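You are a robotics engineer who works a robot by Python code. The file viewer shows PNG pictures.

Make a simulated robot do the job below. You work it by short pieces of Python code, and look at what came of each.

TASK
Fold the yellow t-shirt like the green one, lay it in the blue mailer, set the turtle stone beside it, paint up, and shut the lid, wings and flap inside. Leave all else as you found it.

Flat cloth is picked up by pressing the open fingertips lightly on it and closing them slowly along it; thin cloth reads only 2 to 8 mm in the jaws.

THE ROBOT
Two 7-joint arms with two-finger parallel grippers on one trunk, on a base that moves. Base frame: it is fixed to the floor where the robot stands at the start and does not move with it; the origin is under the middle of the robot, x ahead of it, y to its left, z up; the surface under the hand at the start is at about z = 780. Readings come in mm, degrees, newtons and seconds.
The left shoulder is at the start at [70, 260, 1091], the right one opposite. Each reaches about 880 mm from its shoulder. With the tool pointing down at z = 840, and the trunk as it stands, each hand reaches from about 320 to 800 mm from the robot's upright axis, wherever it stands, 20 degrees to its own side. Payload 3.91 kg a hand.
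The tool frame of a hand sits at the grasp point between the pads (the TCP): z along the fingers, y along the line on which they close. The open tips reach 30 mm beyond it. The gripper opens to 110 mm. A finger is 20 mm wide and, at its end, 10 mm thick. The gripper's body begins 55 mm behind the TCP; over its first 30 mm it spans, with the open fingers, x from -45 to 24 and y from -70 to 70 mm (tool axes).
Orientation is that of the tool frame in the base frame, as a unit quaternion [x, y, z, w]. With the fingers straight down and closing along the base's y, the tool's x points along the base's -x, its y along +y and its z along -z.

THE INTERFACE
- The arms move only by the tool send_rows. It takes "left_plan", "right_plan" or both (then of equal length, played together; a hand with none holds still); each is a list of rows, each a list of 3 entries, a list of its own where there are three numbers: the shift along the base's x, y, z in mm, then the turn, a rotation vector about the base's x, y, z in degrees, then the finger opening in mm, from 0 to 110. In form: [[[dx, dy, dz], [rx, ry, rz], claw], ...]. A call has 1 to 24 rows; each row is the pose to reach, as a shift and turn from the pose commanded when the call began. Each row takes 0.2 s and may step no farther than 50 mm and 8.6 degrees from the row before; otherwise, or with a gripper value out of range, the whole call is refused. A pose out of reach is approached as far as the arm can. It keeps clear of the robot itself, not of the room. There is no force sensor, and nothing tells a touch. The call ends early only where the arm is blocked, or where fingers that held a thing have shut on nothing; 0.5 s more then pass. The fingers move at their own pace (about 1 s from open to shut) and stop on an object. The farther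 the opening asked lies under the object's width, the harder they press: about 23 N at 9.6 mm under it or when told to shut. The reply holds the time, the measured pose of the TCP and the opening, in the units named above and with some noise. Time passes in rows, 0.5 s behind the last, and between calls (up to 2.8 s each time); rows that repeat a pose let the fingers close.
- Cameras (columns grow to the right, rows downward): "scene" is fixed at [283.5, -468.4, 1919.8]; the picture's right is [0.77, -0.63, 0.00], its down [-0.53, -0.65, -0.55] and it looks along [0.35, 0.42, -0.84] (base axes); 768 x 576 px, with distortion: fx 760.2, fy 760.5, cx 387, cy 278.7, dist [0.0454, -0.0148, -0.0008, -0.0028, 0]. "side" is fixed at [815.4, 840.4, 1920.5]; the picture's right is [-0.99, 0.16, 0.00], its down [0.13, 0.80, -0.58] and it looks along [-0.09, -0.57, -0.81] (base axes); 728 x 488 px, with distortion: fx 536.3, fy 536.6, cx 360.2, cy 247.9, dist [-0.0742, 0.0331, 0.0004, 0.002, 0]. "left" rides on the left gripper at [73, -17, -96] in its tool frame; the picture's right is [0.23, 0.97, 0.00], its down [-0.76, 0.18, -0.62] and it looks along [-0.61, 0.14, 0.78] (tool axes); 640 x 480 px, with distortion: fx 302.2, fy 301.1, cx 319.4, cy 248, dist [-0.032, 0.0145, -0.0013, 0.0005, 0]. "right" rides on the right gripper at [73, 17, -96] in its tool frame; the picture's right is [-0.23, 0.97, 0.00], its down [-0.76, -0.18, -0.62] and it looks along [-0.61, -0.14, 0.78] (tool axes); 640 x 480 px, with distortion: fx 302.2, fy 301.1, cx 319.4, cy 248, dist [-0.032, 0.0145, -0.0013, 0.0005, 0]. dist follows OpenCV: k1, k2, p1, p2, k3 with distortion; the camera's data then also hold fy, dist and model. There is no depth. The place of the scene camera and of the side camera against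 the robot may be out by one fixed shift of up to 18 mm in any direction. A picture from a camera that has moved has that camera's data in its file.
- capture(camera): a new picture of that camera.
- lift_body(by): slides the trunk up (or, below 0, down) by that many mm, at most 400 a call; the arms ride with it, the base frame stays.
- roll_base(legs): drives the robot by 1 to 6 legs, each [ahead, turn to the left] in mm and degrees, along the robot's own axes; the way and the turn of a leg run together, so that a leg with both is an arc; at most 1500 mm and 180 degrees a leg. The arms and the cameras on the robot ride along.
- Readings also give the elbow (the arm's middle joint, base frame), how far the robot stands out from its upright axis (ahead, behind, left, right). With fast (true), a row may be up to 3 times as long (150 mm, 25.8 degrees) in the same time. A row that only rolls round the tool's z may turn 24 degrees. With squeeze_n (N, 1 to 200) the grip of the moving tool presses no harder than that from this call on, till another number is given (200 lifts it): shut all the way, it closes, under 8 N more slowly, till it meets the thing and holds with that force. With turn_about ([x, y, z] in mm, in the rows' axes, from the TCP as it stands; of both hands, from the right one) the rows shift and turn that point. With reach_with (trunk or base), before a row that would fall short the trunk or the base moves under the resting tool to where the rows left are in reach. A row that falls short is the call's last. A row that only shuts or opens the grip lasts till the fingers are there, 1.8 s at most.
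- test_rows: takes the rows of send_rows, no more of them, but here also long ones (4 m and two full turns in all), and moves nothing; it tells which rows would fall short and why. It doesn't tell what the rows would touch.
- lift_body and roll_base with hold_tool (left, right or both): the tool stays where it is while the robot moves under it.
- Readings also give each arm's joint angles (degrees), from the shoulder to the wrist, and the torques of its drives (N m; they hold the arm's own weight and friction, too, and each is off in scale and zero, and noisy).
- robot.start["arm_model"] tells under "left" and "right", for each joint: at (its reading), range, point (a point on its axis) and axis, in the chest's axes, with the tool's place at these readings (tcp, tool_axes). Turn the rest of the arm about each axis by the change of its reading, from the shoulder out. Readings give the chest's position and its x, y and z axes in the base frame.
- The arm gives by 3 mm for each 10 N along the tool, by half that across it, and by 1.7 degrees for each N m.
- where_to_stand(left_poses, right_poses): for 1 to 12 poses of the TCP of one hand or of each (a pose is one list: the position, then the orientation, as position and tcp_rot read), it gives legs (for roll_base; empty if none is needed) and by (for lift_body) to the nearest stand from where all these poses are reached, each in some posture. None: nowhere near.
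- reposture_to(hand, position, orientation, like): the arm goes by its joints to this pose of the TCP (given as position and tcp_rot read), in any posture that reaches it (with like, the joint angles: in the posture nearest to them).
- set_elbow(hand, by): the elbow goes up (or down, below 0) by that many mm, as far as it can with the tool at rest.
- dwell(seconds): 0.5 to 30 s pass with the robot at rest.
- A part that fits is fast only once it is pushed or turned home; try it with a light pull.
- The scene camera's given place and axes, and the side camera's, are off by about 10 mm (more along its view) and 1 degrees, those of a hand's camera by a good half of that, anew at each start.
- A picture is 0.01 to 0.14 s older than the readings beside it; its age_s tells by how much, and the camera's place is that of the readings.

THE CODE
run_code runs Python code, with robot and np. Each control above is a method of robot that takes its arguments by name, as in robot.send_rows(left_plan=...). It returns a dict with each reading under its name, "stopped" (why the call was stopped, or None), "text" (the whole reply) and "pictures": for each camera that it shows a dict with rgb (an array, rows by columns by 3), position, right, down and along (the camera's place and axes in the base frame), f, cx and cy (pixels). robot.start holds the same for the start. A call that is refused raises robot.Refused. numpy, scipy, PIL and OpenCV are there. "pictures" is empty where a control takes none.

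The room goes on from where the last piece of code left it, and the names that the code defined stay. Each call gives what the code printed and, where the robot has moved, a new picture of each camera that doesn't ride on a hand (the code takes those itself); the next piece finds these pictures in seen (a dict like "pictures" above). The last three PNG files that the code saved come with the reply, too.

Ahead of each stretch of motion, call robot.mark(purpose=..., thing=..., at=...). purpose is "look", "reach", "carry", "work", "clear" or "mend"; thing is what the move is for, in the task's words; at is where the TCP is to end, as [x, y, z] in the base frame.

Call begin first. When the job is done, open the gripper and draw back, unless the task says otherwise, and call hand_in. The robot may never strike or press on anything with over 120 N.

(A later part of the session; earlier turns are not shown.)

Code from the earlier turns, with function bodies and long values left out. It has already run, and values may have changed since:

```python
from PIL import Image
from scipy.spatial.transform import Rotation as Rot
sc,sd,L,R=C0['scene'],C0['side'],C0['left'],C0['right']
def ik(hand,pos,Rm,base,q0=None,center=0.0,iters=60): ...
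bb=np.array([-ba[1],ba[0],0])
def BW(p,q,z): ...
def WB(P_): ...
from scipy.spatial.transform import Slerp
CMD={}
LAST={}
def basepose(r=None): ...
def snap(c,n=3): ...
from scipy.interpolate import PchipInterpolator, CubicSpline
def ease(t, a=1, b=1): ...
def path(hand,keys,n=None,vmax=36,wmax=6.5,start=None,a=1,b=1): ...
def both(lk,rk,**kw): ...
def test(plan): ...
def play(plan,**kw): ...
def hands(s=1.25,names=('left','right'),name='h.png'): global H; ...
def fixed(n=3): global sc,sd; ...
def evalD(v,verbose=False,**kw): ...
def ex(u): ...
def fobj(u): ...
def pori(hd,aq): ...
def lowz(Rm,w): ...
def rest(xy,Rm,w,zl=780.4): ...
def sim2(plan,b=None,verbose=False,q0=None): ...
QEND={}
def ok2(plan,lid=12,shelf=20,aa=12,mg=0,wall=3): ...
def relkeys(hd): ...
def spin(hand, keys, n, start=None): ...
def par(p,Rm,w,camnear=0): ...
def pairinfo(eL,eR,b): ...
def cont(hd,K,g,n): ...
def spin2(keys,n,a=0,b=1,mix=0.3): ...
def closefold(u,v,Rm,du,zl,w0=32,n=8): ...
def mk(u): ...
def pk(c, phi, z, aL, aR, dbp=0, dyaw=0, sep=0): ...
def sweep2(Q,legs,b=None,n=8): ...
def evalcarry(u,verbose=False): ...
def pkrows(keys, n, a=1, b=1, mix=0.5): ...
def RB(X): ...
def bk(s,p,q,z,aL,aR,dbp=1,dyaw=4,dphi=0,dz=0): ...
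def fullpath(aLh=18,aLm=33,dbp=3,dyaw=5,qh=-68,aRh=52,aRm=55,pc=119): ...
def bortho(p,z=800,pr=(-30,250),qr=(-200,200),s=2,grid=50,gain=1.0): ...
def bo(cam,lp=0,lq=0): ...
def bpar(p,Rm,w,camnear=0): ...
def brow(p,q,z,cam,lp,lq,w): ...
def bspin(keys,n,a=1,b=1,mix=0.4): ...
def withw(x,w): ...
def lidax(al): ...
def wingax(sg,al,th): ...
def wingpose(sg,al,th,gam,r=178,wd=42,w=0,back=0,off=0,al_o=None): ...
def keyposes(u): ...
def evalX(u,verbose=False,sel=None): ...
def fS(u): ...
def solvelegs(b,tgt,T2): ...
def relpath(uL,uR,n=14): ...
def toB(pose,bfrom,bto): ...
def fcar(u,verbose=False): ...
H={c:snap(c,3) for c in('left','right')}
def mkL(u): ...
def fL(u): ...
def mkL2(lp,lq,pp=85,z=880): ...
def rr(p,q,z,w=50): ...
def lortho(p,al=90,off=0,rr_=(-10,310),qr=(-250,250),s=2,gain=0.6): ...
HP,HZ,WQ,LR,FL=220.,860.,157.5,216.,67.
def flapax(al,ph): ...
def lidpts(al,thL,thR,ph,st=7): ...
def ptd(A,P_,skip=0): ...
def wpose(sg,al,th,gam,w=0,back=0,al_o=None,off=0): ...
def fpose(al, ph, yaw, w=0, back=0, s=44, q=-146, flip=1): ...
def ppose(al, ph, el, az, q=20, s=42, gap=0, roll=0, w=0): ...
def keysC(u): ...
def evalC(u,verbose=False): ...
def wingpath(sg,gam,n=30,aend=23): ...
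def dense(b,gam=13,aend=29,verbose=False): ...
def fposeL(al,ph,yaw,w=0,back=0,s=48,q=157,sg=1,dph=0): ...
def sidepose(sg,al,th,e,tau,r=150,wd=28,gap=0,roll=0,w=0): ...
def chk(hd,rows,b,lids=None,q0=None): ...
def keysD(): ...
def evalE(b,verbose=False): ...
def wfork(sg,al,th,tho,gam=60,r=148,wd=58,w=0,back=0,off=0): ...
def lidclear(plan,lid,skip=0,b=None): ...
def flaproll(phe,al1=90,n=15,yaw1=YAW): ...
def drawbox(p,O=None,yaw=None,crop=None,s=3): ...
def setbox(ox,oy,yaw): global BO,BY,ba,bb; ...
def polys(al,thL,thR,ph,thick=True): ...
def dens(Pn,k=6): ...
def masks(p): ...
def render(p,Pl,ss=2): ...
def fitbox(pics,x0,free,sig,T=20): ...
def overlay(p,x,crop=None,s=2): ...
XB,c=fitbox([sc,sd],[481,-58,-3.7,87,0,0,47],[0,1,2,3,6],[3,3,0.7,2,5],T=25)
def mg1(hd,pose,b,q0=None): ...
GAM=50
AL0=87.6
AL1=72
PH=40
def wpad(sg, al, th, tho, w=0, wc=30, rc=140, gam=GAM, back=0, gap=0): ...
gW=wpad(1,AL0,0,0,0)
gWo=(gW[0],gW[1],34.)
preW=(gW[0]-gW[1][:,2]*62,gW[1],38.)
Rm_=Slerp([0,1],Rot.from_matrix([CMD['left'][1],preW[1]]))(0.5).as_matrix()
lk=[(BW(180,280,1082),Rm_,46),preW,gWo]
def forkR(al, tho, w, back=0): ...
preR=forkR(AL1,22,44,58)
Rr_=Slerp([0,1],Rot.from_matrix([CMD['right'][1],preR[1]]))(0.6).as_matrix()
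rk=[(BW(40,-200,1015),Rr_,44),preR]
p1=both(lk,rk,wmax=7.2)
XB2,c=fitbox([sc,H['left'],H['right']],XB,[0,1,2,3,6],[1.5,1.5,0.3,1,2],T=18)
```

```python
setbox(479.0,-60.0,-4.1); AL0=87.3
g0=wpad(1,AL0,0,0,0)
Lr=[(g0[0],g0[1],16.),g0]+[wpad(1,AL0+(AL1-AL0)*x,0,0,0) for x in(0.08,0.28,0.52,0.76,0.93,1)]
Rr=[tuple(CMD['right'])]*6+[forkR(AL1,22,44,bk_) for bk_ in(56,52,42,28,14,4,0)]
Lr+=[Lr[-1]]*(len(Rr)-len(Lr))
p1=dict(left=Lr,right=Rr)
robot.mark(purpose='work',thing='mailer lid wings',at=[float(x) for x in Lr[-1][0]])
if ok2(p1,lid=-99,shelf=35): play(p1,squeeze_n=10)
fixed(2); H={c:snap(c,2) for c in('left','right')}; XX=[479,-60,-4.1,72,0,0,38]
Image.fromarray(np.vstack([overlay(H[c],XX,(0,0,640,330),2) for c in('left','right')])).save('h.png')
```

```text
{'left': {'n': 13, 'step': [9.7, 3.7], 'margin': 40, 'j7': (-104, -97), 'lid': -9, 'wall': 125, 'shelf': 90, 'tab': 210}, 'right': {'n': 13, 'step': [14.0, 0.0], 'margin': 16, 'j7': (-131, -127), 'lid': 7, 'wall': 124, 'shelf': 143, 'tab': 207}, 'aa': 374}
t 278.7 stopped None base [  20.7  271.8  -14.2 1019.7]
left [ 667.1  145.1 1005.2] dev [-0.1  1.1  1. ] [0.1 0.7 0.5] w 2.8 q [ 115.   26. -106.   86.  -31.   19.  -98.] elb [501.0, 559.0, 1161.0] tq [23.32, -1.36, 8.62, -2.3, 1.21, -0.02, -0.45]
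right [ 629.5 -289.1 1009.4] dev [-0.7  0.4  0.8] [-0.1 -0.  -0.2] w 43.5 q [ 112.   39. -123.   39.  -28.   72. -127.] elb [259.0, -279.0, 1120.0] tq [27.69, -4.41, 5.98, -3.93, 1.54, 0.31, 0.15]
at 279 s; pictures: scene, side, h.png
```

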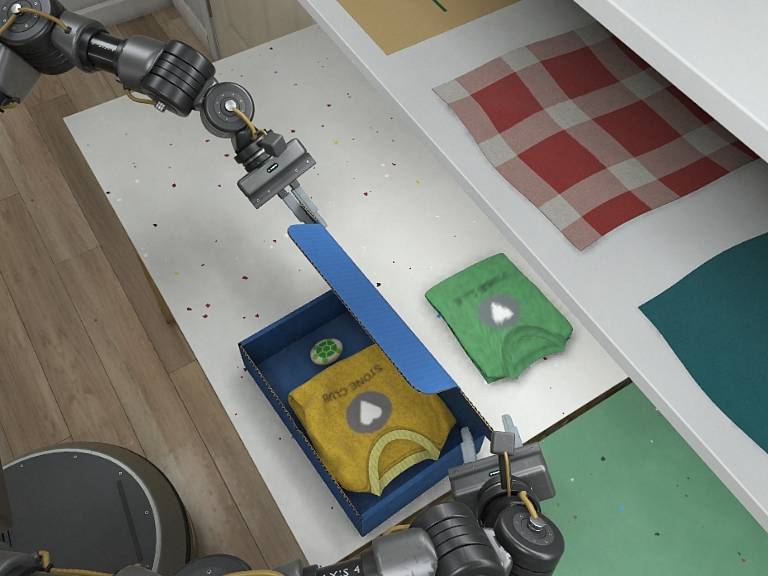

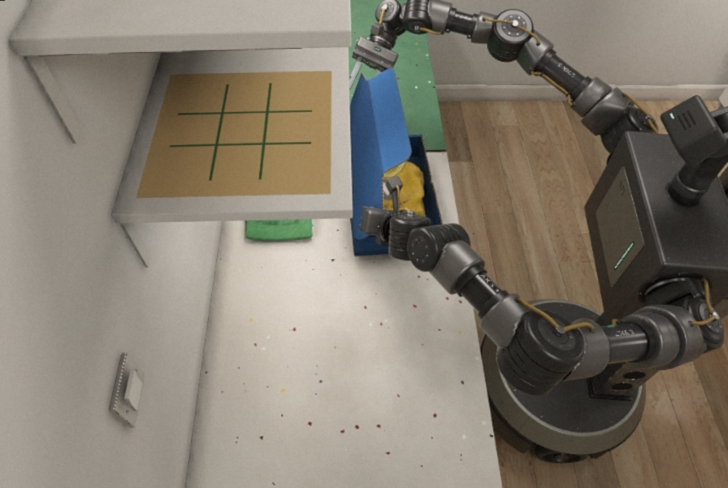

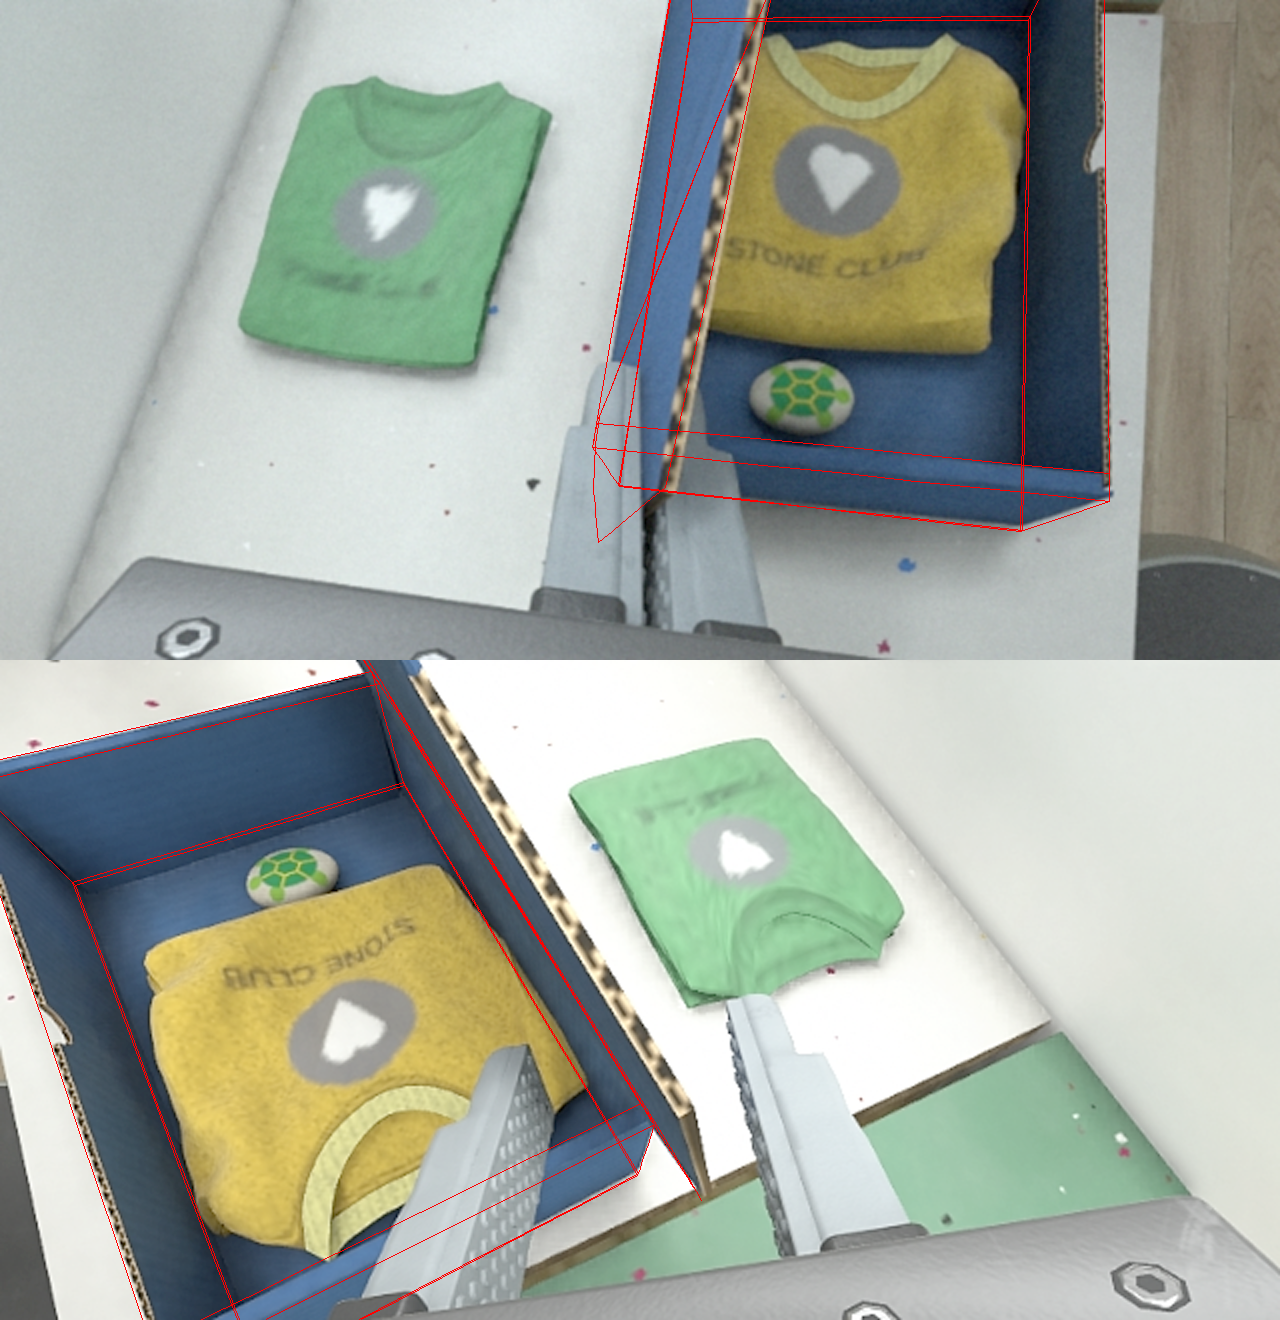

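```python
f0=tuple(CMD['right']); f1=wpad(-1,AL1,22,22,0)
Rr=[(f0[0]+(f1[0]-f0[0])*x,f1[1],w) for x,w in((0.2,30.),(0.55,18.),(0.85,8.),(1,0.),(1,0.))]
Lr=[wpad(1,AL1,t,t,0) for t in(2,8,15,20,23)]
for t in(28,35,43,51,59,66,71):
    Lr.append(wpad(1,AL1,t,t,0)); Rr.append(wpad(-1,AL1,t,t,0))
for t,wpos,w in((73,3,14),(77,8,24),(84,18,34),(92,28,40),(100,36,40),(106,40,40),(108,40,40)):
    for sg,L_ in((1,Lr),(-1,Rr)):
        e=wpad(sg,AL1,t,72,wpos); L_.append((e[0],e[1],float(w)))
p1=dict(left=Lr,right=Rr); print(lidclear({k:v[-1:] for k,v in p1.items()},(AL1,108,108,PH)))
if ok2(p1,lid=-99,shelf=35): play(p1)
fixed(2); H={c:snap(c,2) for c in('left','right')}; XX=[479,-60,-4.1,72,108,108,38]
Image.fromarray(np.vstack([overlay(H[c],XX,(0,0,640,330),2) for c in('left','right')])).save('h.png')
```

```text
{'left': {'panel': (29, 0), 'flap': (25, 0), 'wl': (2, 0), 'wr': (224, 0)}, 'right': {'panel': (29, 0), 'flap': (25, 0), 'wl': (224, 0), 'wr': (2, 0)}}
{'left': {'n': 19, 'step': [9.1, 8.0], 'margin': 11, 'j7': (-97, 14), 'lid': 28, 'wall': 106, 'shelf': 143, 'tab': 184}, 'right': {'n': 19, 'step': [9.1, 8.0], 'margin': 24, 'j7': (-134, -83), 'lid': 16, 'wall': 106, 'shelf': 160, 'tab': 181}, 'aa': 165}
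t 282.8 stopped None base [  20.6  271.5  -14.2 1018.6]
left [601.8  72.6 985.4] dev [0.  1.3 0.7] [-0.2 -0.3  0.5] w 40.6 q [ 126.  -11. -114.   99.  -73.  -34.   13.] elb [421.0, 336.0, 1225.0] tq [18.46, 4.13, 6.74, -3.2, 0.52, -1.05, -0.29]
right [ 580.8 -209.1  985.6] dev [-1.  -1.6  0.9] [-0.2 -0.1 -0.7] w 41.7 q [107.  63. -98. 108. -31. -14. -80.] elb [130.0, -358.0, 1071.0] tq [19.87, -7.38, 12.08, 2.33, 2.61, 0.9, 0.04]
at 283 s; pictures: scene, side, h.png
```

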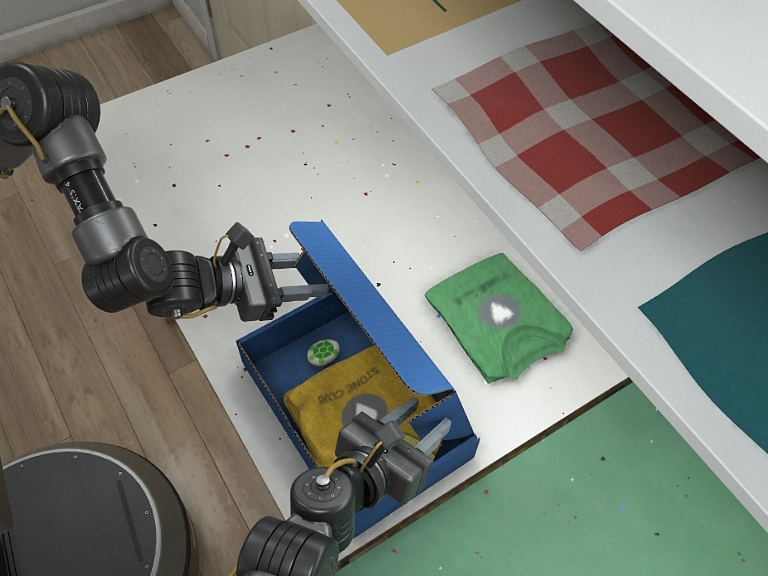

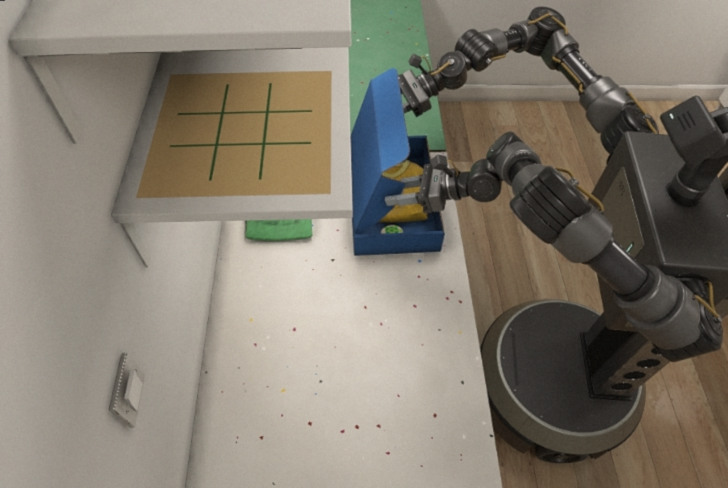

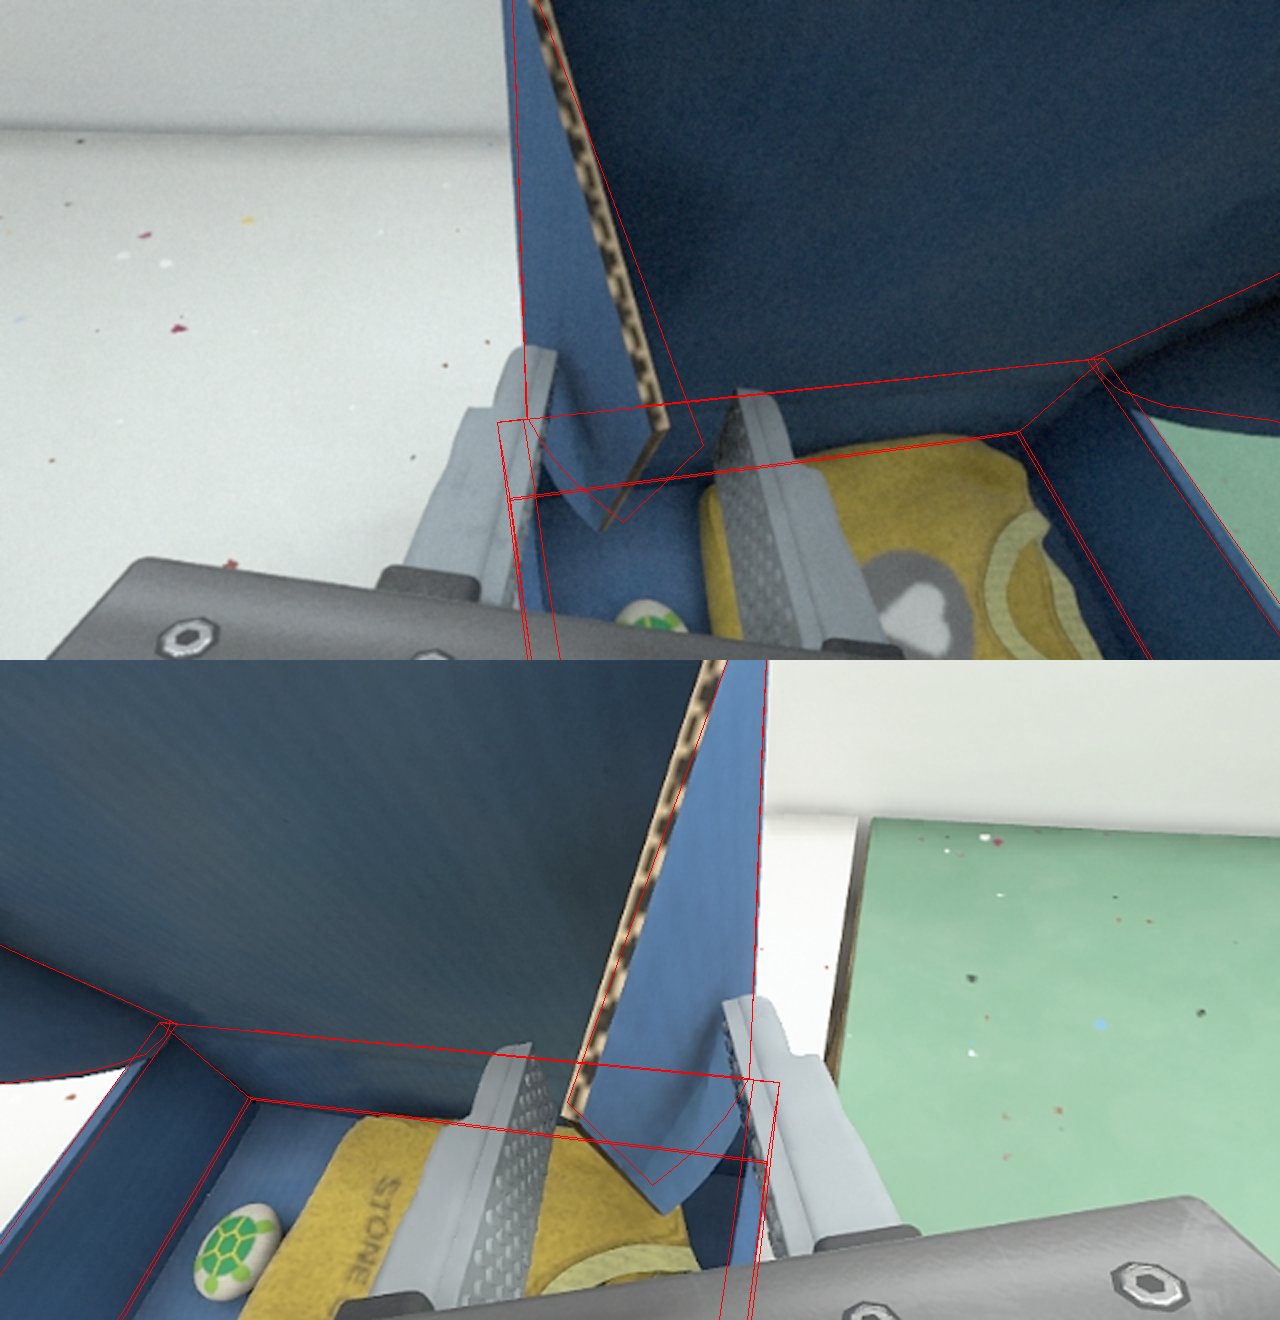

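```python
fixed(3)
XB3,c=fitbox([sc,sd,H['left'],H['right']],[476,-57,-4.6,71,104,107,39],[0,1,2,3,4,5,6],[2,2,0.4,1,3,3,2],T=35); print(XB3.round(1),c)
Image.fromarray(np.vstack([overlay(H[c],XB3,(0,0,640,330),2) for c in('left','right')])).save('h.png')
Image.fromarray(np.hstack([overlay(sc,XB3,(220,170,540,550),2.4),overlay(sd,XB3,(320,70,470,260),4.8)])).save('z.png')
def meas(hd): return np.array(LAST[hd+'_position']),Rot.from_quat(LAST[hd+'_tcp_rot']).as_matrix(),LAST[hd+'_gripper_width']
def corner(hd,sg,al,th,pose=None):
    p,R_,w=pose or meas(hd); r_,w_,n_=wingax(sg,al,th); s=-np.sign(R_[:,1]@n_); C_=p+30*R_[:,2]+10*R_[:,0]+s*w/2*R_[:,1]; d=C_-BW(HP,sg*WQ,HZ); return np.round([d@r_,d@w_,d@n_],1),s
print(corner('left',1,XB3[3],XB3[4]),corner('right',-1,XB3[3],XB3[5]))
```

```text
[469.6 -54.6  -5.7  75.  105.2 108.   40.8] -10317.943
(array([137.8,  31.4,  -2.1]), np.float64(-1.0)) (array([135.9,  23.5,  -2.7]), np.float64(1.0))
at 283 s; pictures: h.png, z.png
```

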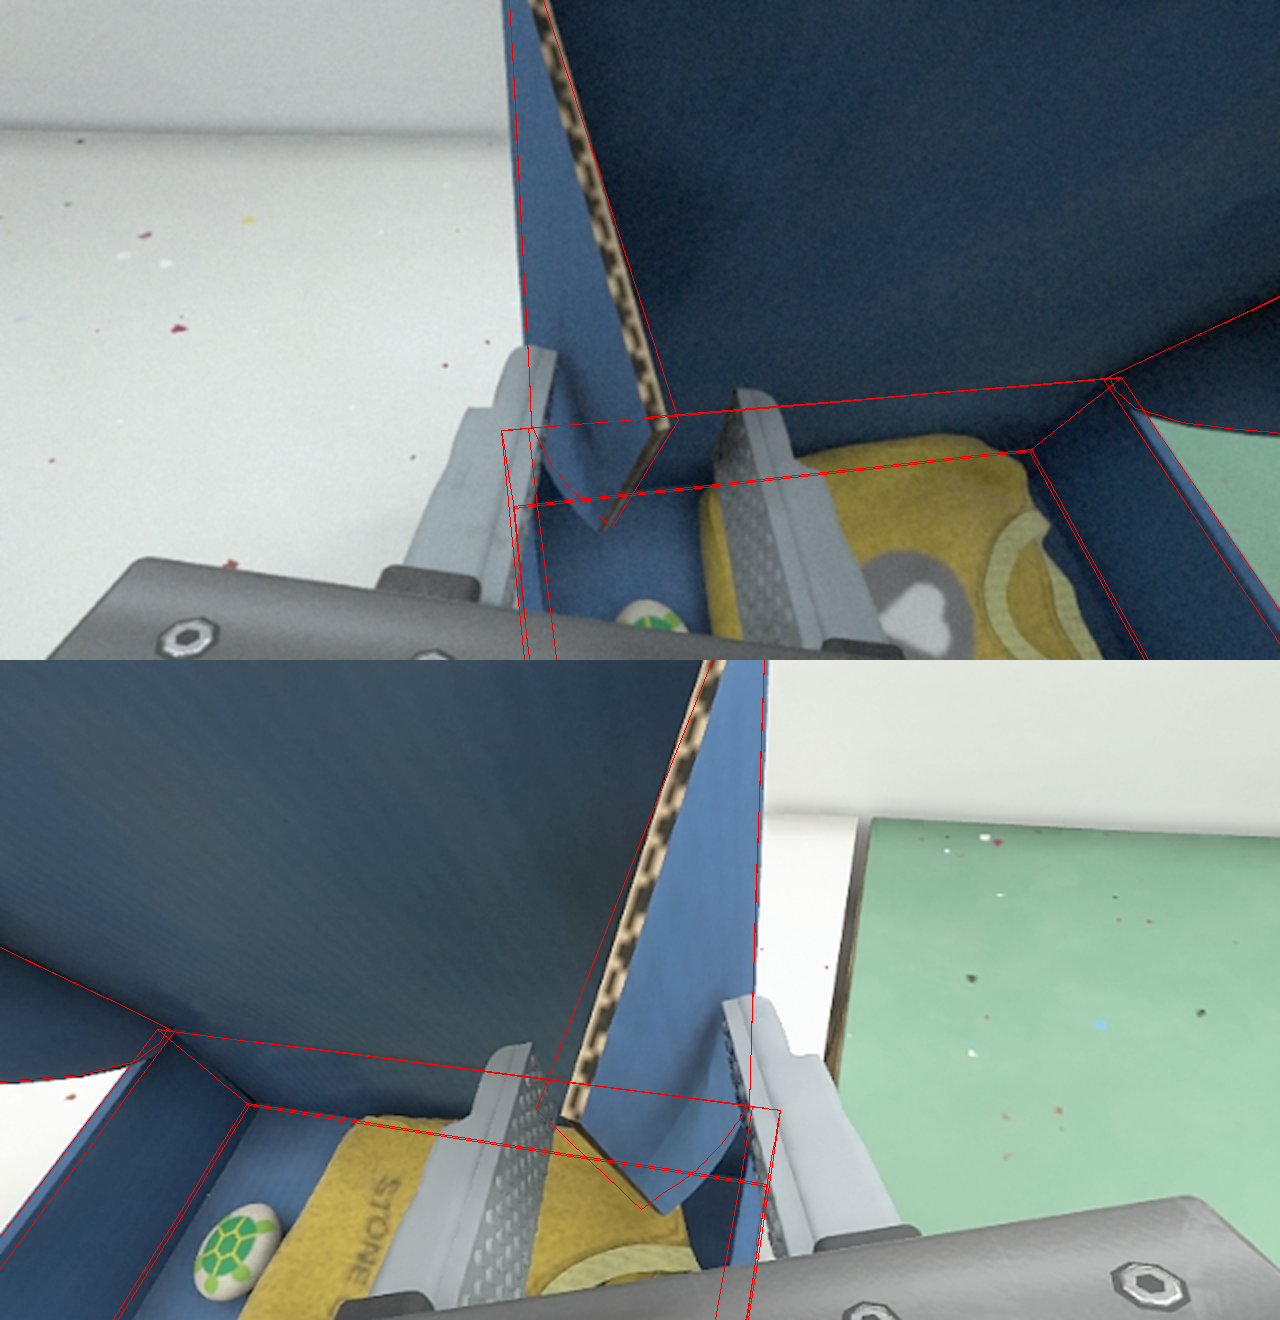

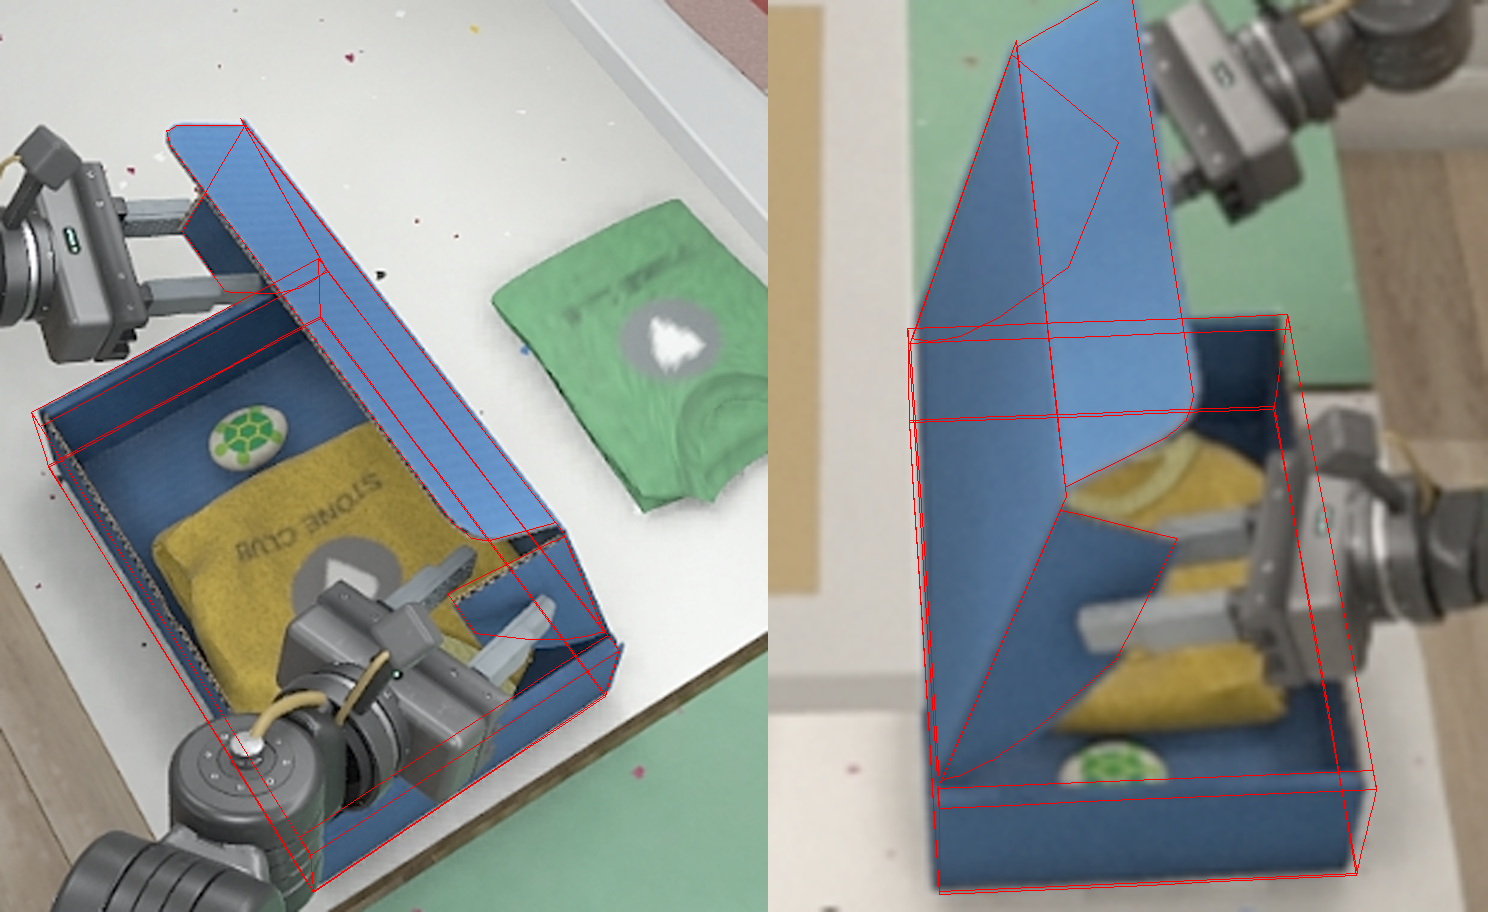

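```python
setbox(473.0,-55.5,-5.6); A0=73.5
def lidR(al): r_,d_=lidax(al); return np.c_[r_,np.cross(d_,r_),d_]
def lowering(sg,aend=27,gam=24,tau=42,wend=80,n=24,relax=1.5):
    hd='left' if sg>0 else 'right'; p,R_,w0=CMD[hd]; L0=lidR(A0); O=BW(HP,0,HZ)
    s_=np.sign(R_[:,1]@bb)*sg; C0=L0.T@(p+30*R_[:,2]+10*R_[:,0]+s_*w0/2*R_[:,1]-O); Rl0=L0.T@R_
    r_,d_=lidax(A0); g,t=np.radians([gam,tau]); z=-(np.cos(t)*(np.cos(g)*r_+np.sin(g)*d_)+np.sin(t)*sg*bb); x=np.sin(g)*r_-np.cos(g)*d_; Rl1=L0.T@np.c_[x,np.cross(z,x),z]
    sl=Slerp([0,1],Rot.from_matrix([Rl0,Rl1])); rows=[]; als=[]; wprev=w0
    for k in range(1,n+1):
        tt=k/n; s=0.45*tt+0.55*ease(tt); al=A0+(aend-A0)*s; w=min(wend,w0+5.0*k); L_=lidR(al)
        Rm=L_@sl(min(1,s*1.05)).as_matrix(); C_=O+L_@C0+sg*bb*relax*min(1,2*s); wp=(w+wprev)/2; wprev=w
        rows.append((C_-30*Rm[:,2]-10*Rm[:,0]-s_*wp/2*Rm[:,1],Rm,float(w))); als.append(al)
    return rows,als,C0
for kw in(dict(),dict(gam=18,tau=40,aend=26),dict(gam=15,tau=45,aend=25,wend=85)):
    Lr,als,cL=lowering(1,**kw); Rr,_,cR=lowering(-1,**kw); p1=dict(left=Lr,right=Rr); print(kw,cL.round(0),cR.round(0)); print(sim2(p1)); print({k:v.round(0) for k,v in QEND.items()})
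    print(lidclear(p1,[(a,103,103,40) for a in als]))
```

```text
{} [138. 150.  30.] [ 136. -150.   23.]
{'left': {'n': 24, 'step': [6.8, 1.9], 'margin': 3, 'j7': (13, 41), 'lid': 68, 'wall': 13, 'shelf': 236, 'tab': 57}, 'right': {'n': 24, 'step': [6.7, 1.8], 'margin': 29, 'j7': (-99, -80), 'lid': 60, 'wall': 11, 'shelf': 232, 'tab': 63}, 'aa': 136}
{'left': array([ 114.,  -13., -132.,  121.,  -62.,  -88.,   26.]), 'right': array([ 69.,  76., -87., 107.,   9.,  20., -99.])}
{'left': {'panel': (30, 7), 'flap': (19, 8), 'wl': (1, 8), 'wr': (208, 8)}, 'right': {'panel': (22, 0), 'flap': (14, 7), 'wl': (209, 8), 'wr': (0, 8)}}
{'gam': 18, 'tau': 40, 'aend': 26} [138. 150.  30.] [ 136. -150.   23.]
{'left': {'n': 24, 'step': [6.8, 1.7], 'margin': 9, 'j7': (11, 37), 'lid': 68, 'wall': 16, 'shelf': 232, 'tab': 70}, 'right': {'n': 24, 'step': [6.7, 1.6], 'margin': 29, 'j7': (-95, -80), 'lid': 60, 'wall': 15, 'shelf': 231, 'tab': 76}, 'aa': 135}
{'left': array([ 117.,  -10., -131.,  122.,  -44.,  -82.,   11.]), 'right': array([ 72.,  76., -87., 109.,   3.,  16., -96.])}
{'left': {'panel': (30, 0), 'flap': (12, 22), 'wl': (1, 8), 'wr': (207, 8)}, 'right': {'panel': (22, 0), 'flap': (6, 22), 'wl': (208, 8), 'wr': (0, 8)}}
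{'gam': 15, 'tau': 45, 'aend': 25, 'wend': 85} [138. 150.  30.] [ 136. -150.   23.]
{'left': {'n': 24, 'step': [7.1, 2.0], 'margin': 3, 'j7': (-109, 27), 'lid': 68, 'wall': 14, 'shelf': 222, 'tab': 43}, 'right': {'n': 24, 'step': [7.0, 1.8], 'margin': 30, 'j7': (-94, -80), 'lid': 60, 'wall': 20, 'shelf': 231, 'tab': 76}, 'aa': 130}
{'left': array([  93.,   11., -128.,  123.,   56.,  -67., -109.]), 'right': array([ 73.,  76., -86., 106.,   0.,  24., -94.])}
{'left': {'panel': (30, 22), 'flap': (6, 22), 'wl': (1, 0), 'wr': (205, 8)}, 'right': {'panel': (22, 0), 'flap': (2, 23), 'wl': (206, 8), 'wr': (0, 0)}}
at 283 s; pictures: none, as the robot has not moved
```

```python
for gam,tau in((20,36),(20,42),(20,50),(20,56),(24,52)):
    Lr,als,cL=lowering(1,aend=26,gam=gam,tau=tau,wend=80); s=sim2(dict(left=Lr))['left']; print(gam,tau,s,QEND['left'].round(0),lidclear(dict(left=Lr[::2]),[(a,103,103,40) for a in als[::2]])['left']['flap'],test(dict(left=Lr))[:150])
Lr,als,cL=lowering(1,aend=26,gam=20,tau=42); _=sim2(dict(left=Lr[::2]),verbose=True)
```

```text
20 36 {'n': 24, 'step': [6.8, 1.6], 'margin': -11, 'j7': (13, 56), 'lid': 68, 'wall': 12, 'shelf': 244, 'tab': 66} [ 117.  -22. -133.  118.  -83.  -76.   55.] (15, 4) left hand would fall short: row 18, 19, 20, 21, 22, 23, 24 (row 18: the arm would meet the robot's body; short by 5.0 mm and 1.0 degrees; another post
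20 42 {'n': 24, 'step': [6.9, 1.9], 'margin': 2, 'j7': (13, 35), 'lid': 68, 'wall': 15, 'shelf': 232, 'tab': 65} [ 121.  -17. -139.  122.  -46.  -84.   23.] (17, 11) every row is in reach
20 50 {'n': 24, 'step': [6.9, 2.3], 'margin': 4, 'j7': (-118, 23), 'lid': 68, 'wall': 16, 'shelf': 221, 'tab': 27} [  82.   19. -115.  123.   47.  -56. -119.] (20, 11) left hand would fall short: row 18 (row 18: joint 3 at its end (1 is at the shoulder); short by 5.0 mm and 1.0 degrees; another posture of the arm rea
20 56 {'n': 24, 'step': [7.1, 2.6], 'margin': 11, 'j7': (-111, 19), 'lid': 68, 'wall': 16, 'shelf': 219, 'tab': 35} [  81.   24. -111.  122.   34.  -47. -111.] (22, 3) every row is in reach
24 52 {'n': 24, 'step': [7.1, 2.4], 'margin': 1, 'j7': (-125, 23), 'lid': 68, 'wall': 16, 'shelf': 223, 'tab': 11} [  77.   21. -112.  122.   46.  -50. -126.] (22, 3) left hand would fall short: row 17 (row 17: joint 3 at its end (1 is at the shoulder); short by 7.0 mm and 2.0 degrees; another posture of the arm rea
left [599.  71. 983.] [ 127.  -11. -116.  100.  -71.  -34.   14.] 0.0 [ 69. 106. 244.] [ 418.  335. 1229.]
left [591.  68. 979.] [ 127.  -12. -116.  102.  -71.  -36.   16.] 0.0 [ 74. 102. 254.] [ 415.  332. 1229.]
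left [582.  65. 974.] [ 127.  -12. -117.  104.  -71.  -39.   20.] 0.0 [ 81.  94. 259.] [ 415.  329. 1228.]
left [571.  63. 968.] [ 127.  -13. -117.  107.  -71.  -43.   23.] 0.0 [ 89.  85. 259.] [ 415.  326. 1224.]
left [560.  63. 960.] [ 126.  -13. -118.  110.  -71.  -48.   27.] 0.1 [ 97.  75. 259.] [ 416.  323. 1220.]
left [551.  66. 951.] [ 125.  -13. -119.  113.  -72.  -53.   31.] 0.1 [105.  63. 256.] [ 420.  322. 1214.]
left [542.  69. 941.] [ 123.  -13. -120.  116.  -73.  -59.   34.] 0.1 [112.  51. 253.] [ 426.  321. 1204.]
left [535.  73. 930.] [ 121.  -13. -121.  118.  -74.  -65.   35.] 0.1 [118.  38. 249.] [ 435.  322. 1191.]
left [529.  76. 919.] [ 117.  -10. -121.  120.  -73.  -72.   32.] 0.2 [123.  28. 241.] [ 454.  333. 1171.]
left [525.  79. 909.] [ 117.   -8. -125.  121.  -59.  -77.   20.] 0.1 [126.  21. 236.] [ 460.  345. 1171.]
left [521.  81. 900.] [ 125.  -17. -138.  122.  -42.  -79.   23.] 0.2 [128.  19. 261.] [ 417.  306. 1203.]
left [520.  82. 892.] [ 123.  -19. -140.  122.  -45.  -82.   26.] 0.1 [130.  17. 264.] [ 415.  295. 1193.]
[167. 166. 167. 171. 168. 170. 173. 178. 184. 190. 196. 201.]
at 283 s; pictures: scene, side
```

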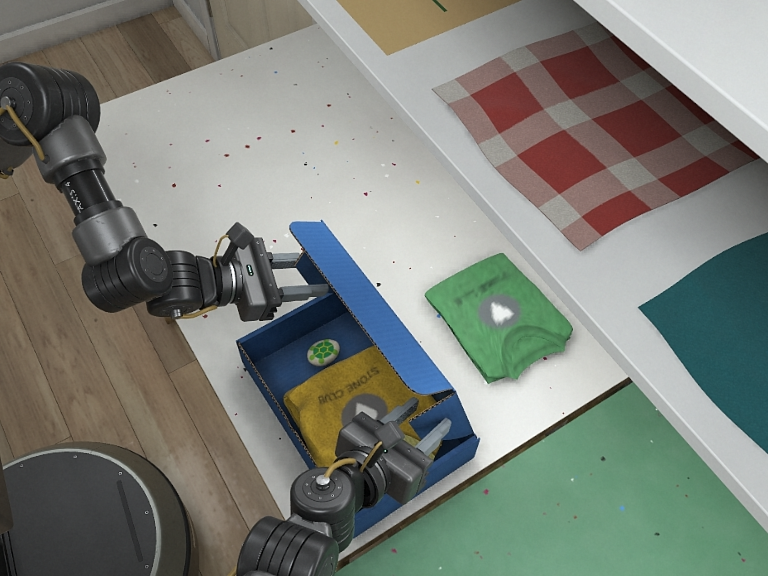

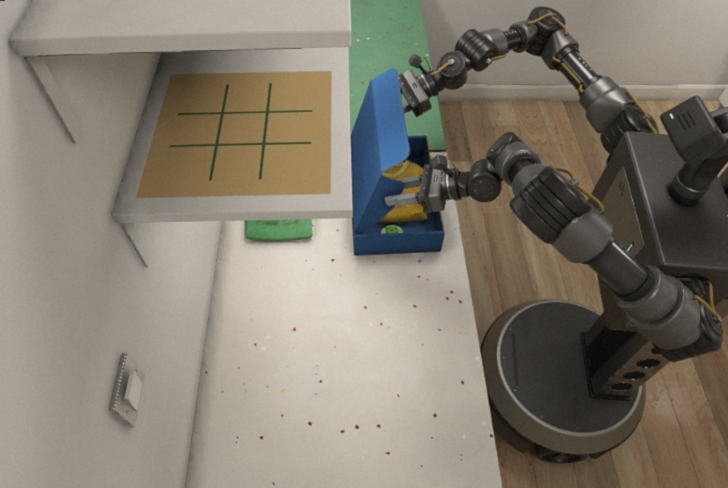

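```python
def lowering2(sg,aend=26,g1=30,g2=17,t1=55,t2=60,wend=80,n=24,relax=1.5,k1=11):
    hd='left' if sg>0 else 'right'; p,R_,w0=CMD[hd]; L0=lidR(A0); O=BW(HP,0,HZ)
    s_=np.sign(R_[:,1]@bb)*sg; C0=L0.T@(p+30*R_[:,2]+10*R_[:,0]+s_*w0/2*R_[:,1]-O); Rl0=L0.T@R_
    r_,d_=lidax(A0)
    def ori(gam,tau):
        g,t=np.radians([gam,tau]); z=-(np.cos(t)*(np.cos(g)*r_+np.sin(g)*d_)+np.sin(t)*sg*bb); x=np.sin(g)*r_-np.cos(g)*d_; return L0.T@np.c_[x,np.cross(z,x),z]
    rv=[np.zeros(3)]+[Rot.from_matrix(Rl0.T@ori(*a)).as_rotvec() for a in((g1,t1),(g2,t2))]
    f=PchipInterpolator([0,1.5,k1+1,n],[rv[0],rv[1]*0.03,rv[1],rv[2]]); rows=[]; als=[]; wprev=w0
    for k in range(1,n+1):
        tt=k/n; s=0.35*tt+0.65*ease(tt); al=A0+(aend-A0)*s; w=min(wend,w0+5.0*k); L_=lidR(al)
        Rm=L_@Rl0@Rot.from_rotvec(f(k)).as_matrix(); C_=O+L_@C0+sg*bb*relax*min(1,2*s); wp=(w+wprev)/2; wprev=w
        rows.append((C_-30*Rm[:,2]-10*Rm[:,0]-s_*wp/2*Rm[:,1],Rm,float(w))); als.append(al)
    return rows,als
def qtrace(hd,rows):
    q=np.array(LAST[hd+'_joint angles'],float); out=[q]; b=basepose()
    for p,R_,w in rows: q=ik(hd,p,R_,b,q,center=3,iters=30)[0]; out.append(q)
    return np.array(out)
for kw in(dict(),dict(t1=60,t2=68,g1=28,g2=12),dict(t1=62,t2=72,g1=25,g2=8),dict(t1=50,t2=62,g1=26,g2=14)):
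    Lr,als=lowering2(1,**kw); s=sim2(dict(left=Lr))['left']; Q_=qtrace('left',Lr); print(kw,s,Q_[-1].round(0),abs(np.diff(Q_,axis=0)).max().round(0),Q_[:,5].min().round(0),lidclear(dict(left=Lr),[(a,103,103,40) for a in als])['left'],test(dict(left=Lr))[:100])
```

```text
{} {'n': 24, 'step': [7.5, 5.6], 'margin': 11, 'j7': (-105, 14), 'lid': 68, 'wall': 16, 'shelf': 219, 'tab': 48} [  72.   28.  -94.  122.   14.  -41. -105.] 13.0 -52.0 {'panel': (28, 7), 'flap': (23, 23), 'wl': (1, 0), 'wr': (223, 5)} every row is in reach
{'t1': 60, 't2': 68, 'g1': 28, 'g2': 12} {'n': 24, 'step': [7.5, 6.2], 'margin': 11, 'j7': (-93, 14), 'lid': 68, 'wall': 16, 'shelf': 220, 'tab': 66} [ 75.  32. -93. 120.   6. -29. -93.] 14.0 -51.0 {'panel': (28, 7), 'flap': (25, 23), 'wl': (1, 0), 'wr': (224, 5)} every row is in reach
{'t1': 62, 't2': 72, 'g1': 25, 'g2': 8} {'n': 24, 'step': [7.4, 6.4], 'margin': 11, 'j7': (-86, 14), 'lid': 68, 'wall': 16, 'shelf': 220, 'tab': 74} [ 76.  33. -92. 119.   3. -22. -87.] 13.0 -49.0 {'panel': (28, 7), 'flap': (22, 23), 'wl': (1, 0), 'wr': (225, 5)} every row is in reach
{'t1': 50, 't2': 62, 'g1': 26, 'g2': 14} {'n': 24, 'step': [7.6, 4.9], 'margin': 11, 'j7': (-97, 14), 'lid': 68, 'wall': 16, 'shelf': 219, 'tab': 61} [ 74.  29. -93. 122.   9. -39. -98.] 10.0 -50.0 {'panel': (29, 7), 'flap': (22, 17), 'wl': (1, 0), 'wr': (220, 7)} every row is in reach
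at 283 s; pictures: scene, side
```

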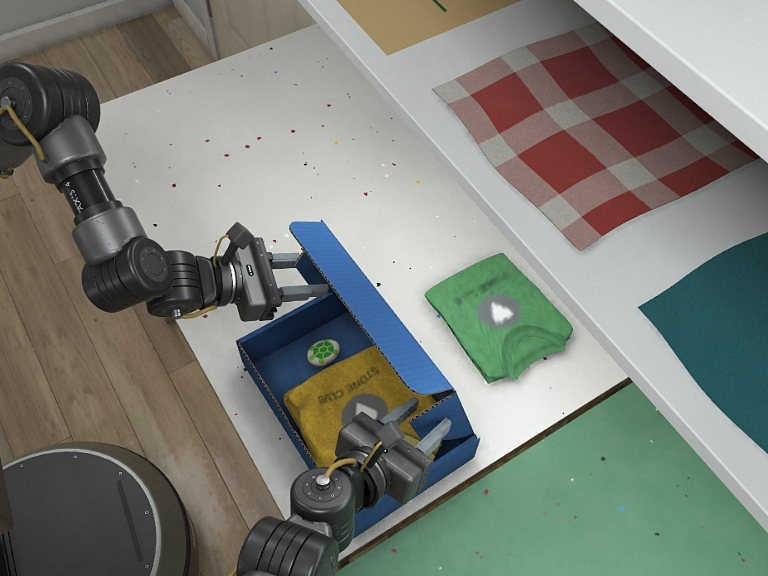

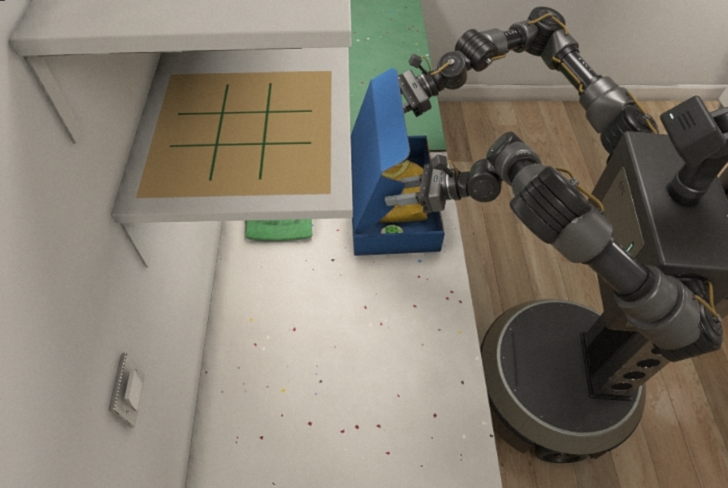

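```python
LL,als=lowering2(1,aend=25,t1=50,t2=62,g1=26,g2=14); RR,_=lowering2(-1,aend=25,t1=36,t2=54,g1=34,g2=17)
pfull=dict(left=LL,right=RR); print(sim2(pfull)); print(lidclear(pfull,[(a,103,103,40) for a in als])); print(np.round(als))
p1=dict(left=LL[:14],right=RR[:14])
robot.mark(purpose='work',thing='mailer lid',at=[float(x) for x in LL[-1][0]])
if ok2(pfull,lid=-99,shelf=35): play(p1)
fixed(2); H={c:snap(c,2) for c in('left','right')}; XX=[473,-55.5,-5.6,als[13],103,105,40]
Image.fromarray(np.vstack([overlay(H[c],XX,(0,0,640,330),2) for c in('left','right')])).save('h.png')
```

```text
{'left': {'n': 24, 'step': [7.7, 4.9], 'margin': 11, 'j7': (-100, 14), 'lid': 68, 'wall': 14, 'shelf': 219, 'tab': 54}, 'right': {'n': 24, 'step': [7.4, 2.7], 'margin': 32, 'j7': (-95, -80), 'lid': 59, 'wall': 19, 'shelf': 232, 'tab': 71}, 'aa': 151}
{'left': {'panel': (29, 7), 'flap': (22, 17), 'wl': (1, 0), 'wr': (220, 7)}, 'right': {'panel': (22, 0), 'flap': (8, 23), 'wl': (212, 7), 'wr': (0, 8)}}
[73. 71. 70. 68. 66. 64. 62. 60. 57. 55. 52. 49. 47. 44. 41. 39. 36. 34. 32. 30. 28. 27. 26. 25.]
{'left': {'n': 24, 'step': [7.7, 4.9], 'margin': 11, 'j7': (-100, 14), 'lid': 68, 'wall': 14, 'shelf': 219, 'tab': 54}, 'right': {'n': 24, 'step': [7.4, 2.7], 'margin': 32, 'j7': (-95, -80), 'lid': 59, 'wall': 19, 'shelf': 232, 'tab': 71}, 'aa': 151}
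t 286.1 stopped None base [  20.6  271.6  -14.2 1018.8]
left [535.9  90.3 942.9] dev [-0.5  0.3  0.2] [-0.   0.2  0. ] w 79.8 q [ 104.   22. -112.  123.   -1.  -50.  -55.] elb [524.0, 532.0, 1094.0] tq [20.46, 0.73, 9.35, -0.66, 1.61, -0.28, -0.33]
right [ 514.6 -199.2  939.9] dev [-1.1  0.3  0.3] [-0.2 -0.2 -0.1] w 79.9 q [ 90.  75. -98. 108.  -4.  15. -86.] elb [60.0, -375.0, 1015.0] tq [16.32, -0.35, 11.85, 0.19, 2.65, 0.15, 0.07]
at 286 s; pictures: scene, side, h.png
```

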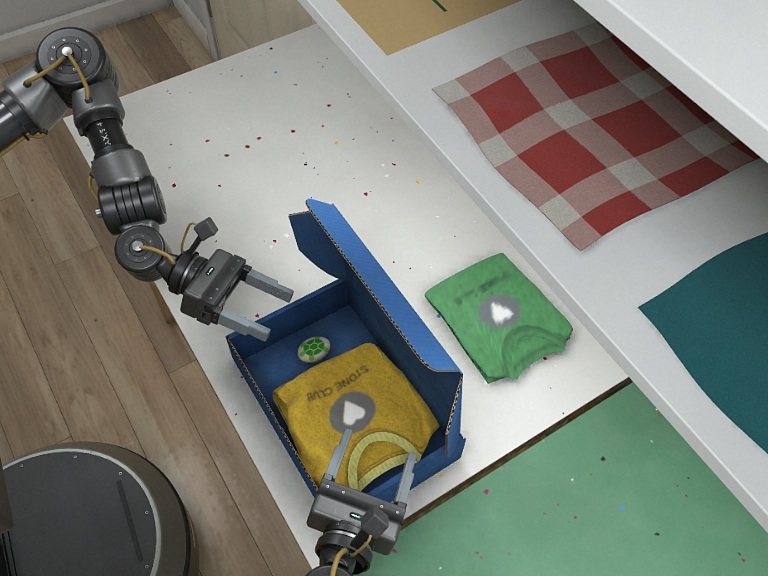

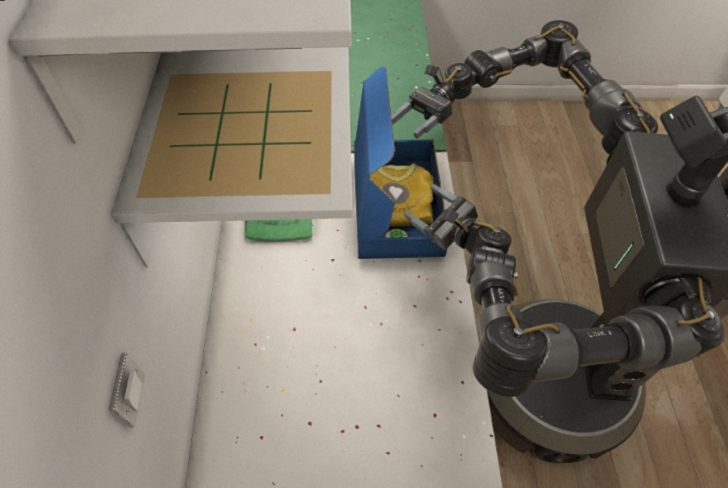

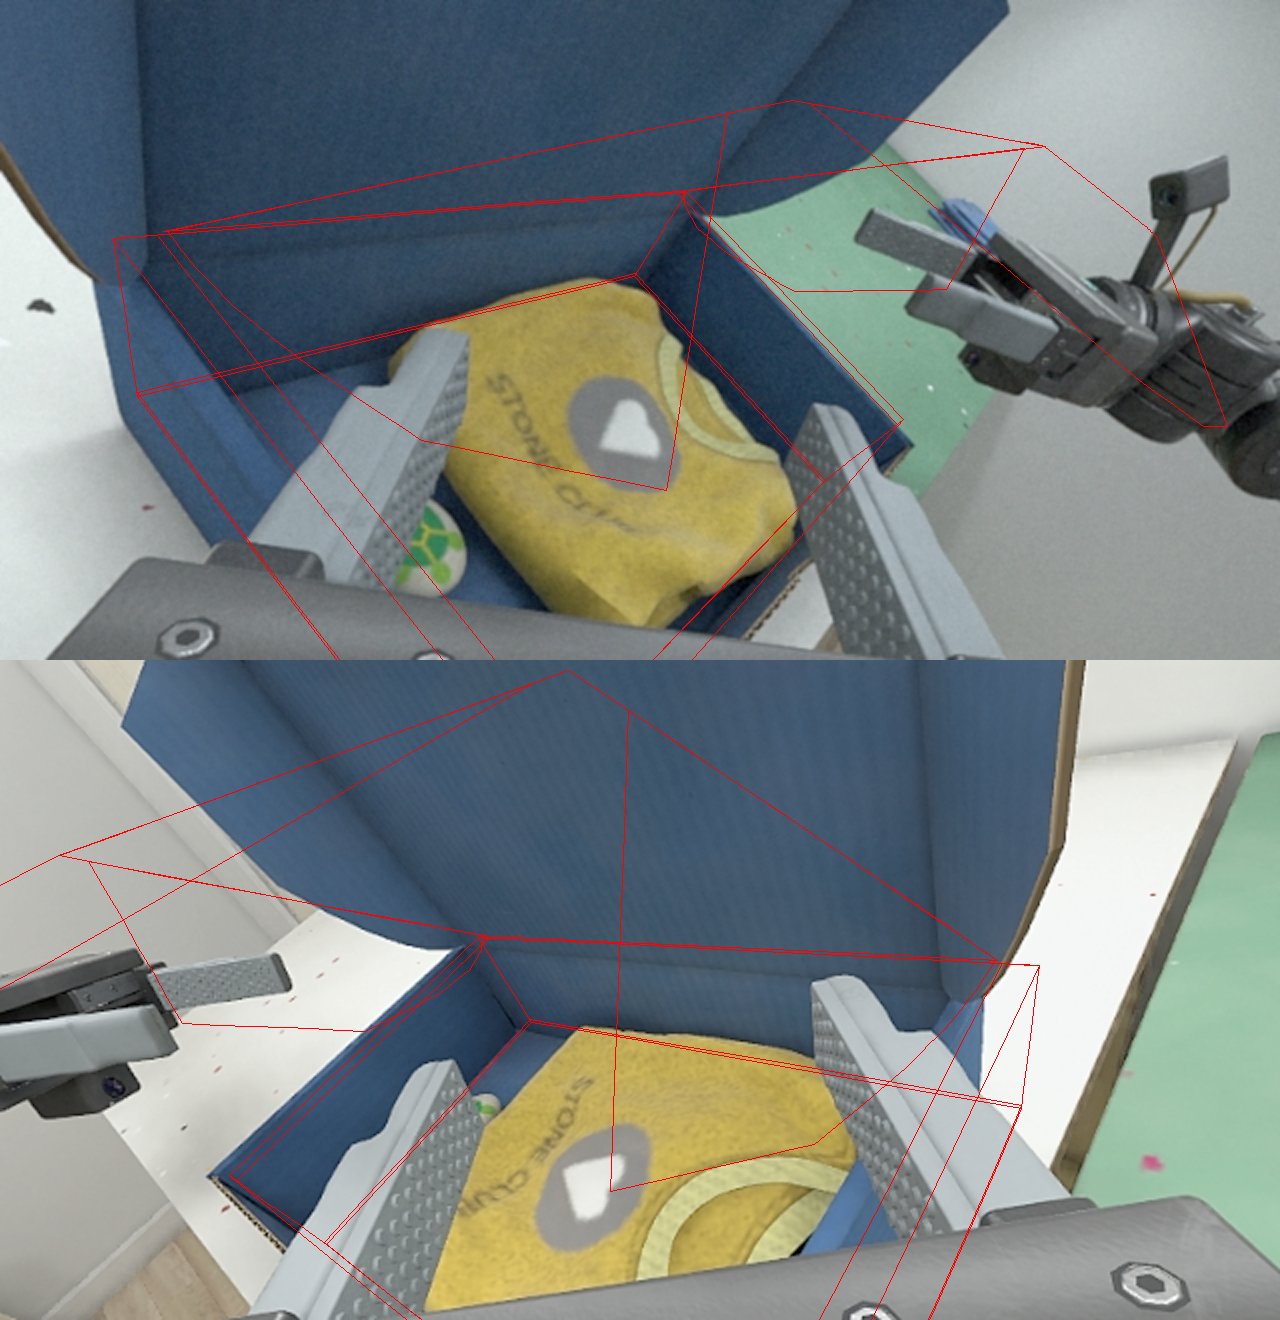

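```python
fixed(3)
XB4,c=fitbox([sc,sd,H['left'],H['right']],[458,-50,-6.5,81,58,58,40],[0,1,2,3,4,5,6],[4,4,0.8,2,6,6,2],T=45); print(XB4.round(1),c)
Image.fromarray(np.vstack([overlay(H[c],XB4,(0,0,640,330),2) for c in('left','right')])).save('h.png')
Image.fromarray(np.hstack([overlay(sc,XB4,(200,170,520,550),2.4),overlay(sd,XB4,(320,60,470,270),4.343)[:912]])).save('z.png')
```

```text
[464.2 -37.1  -7.1  83.   57.3  53.6  37.7] -23554.367
at 286 s; pictures: h.png, z.png
```

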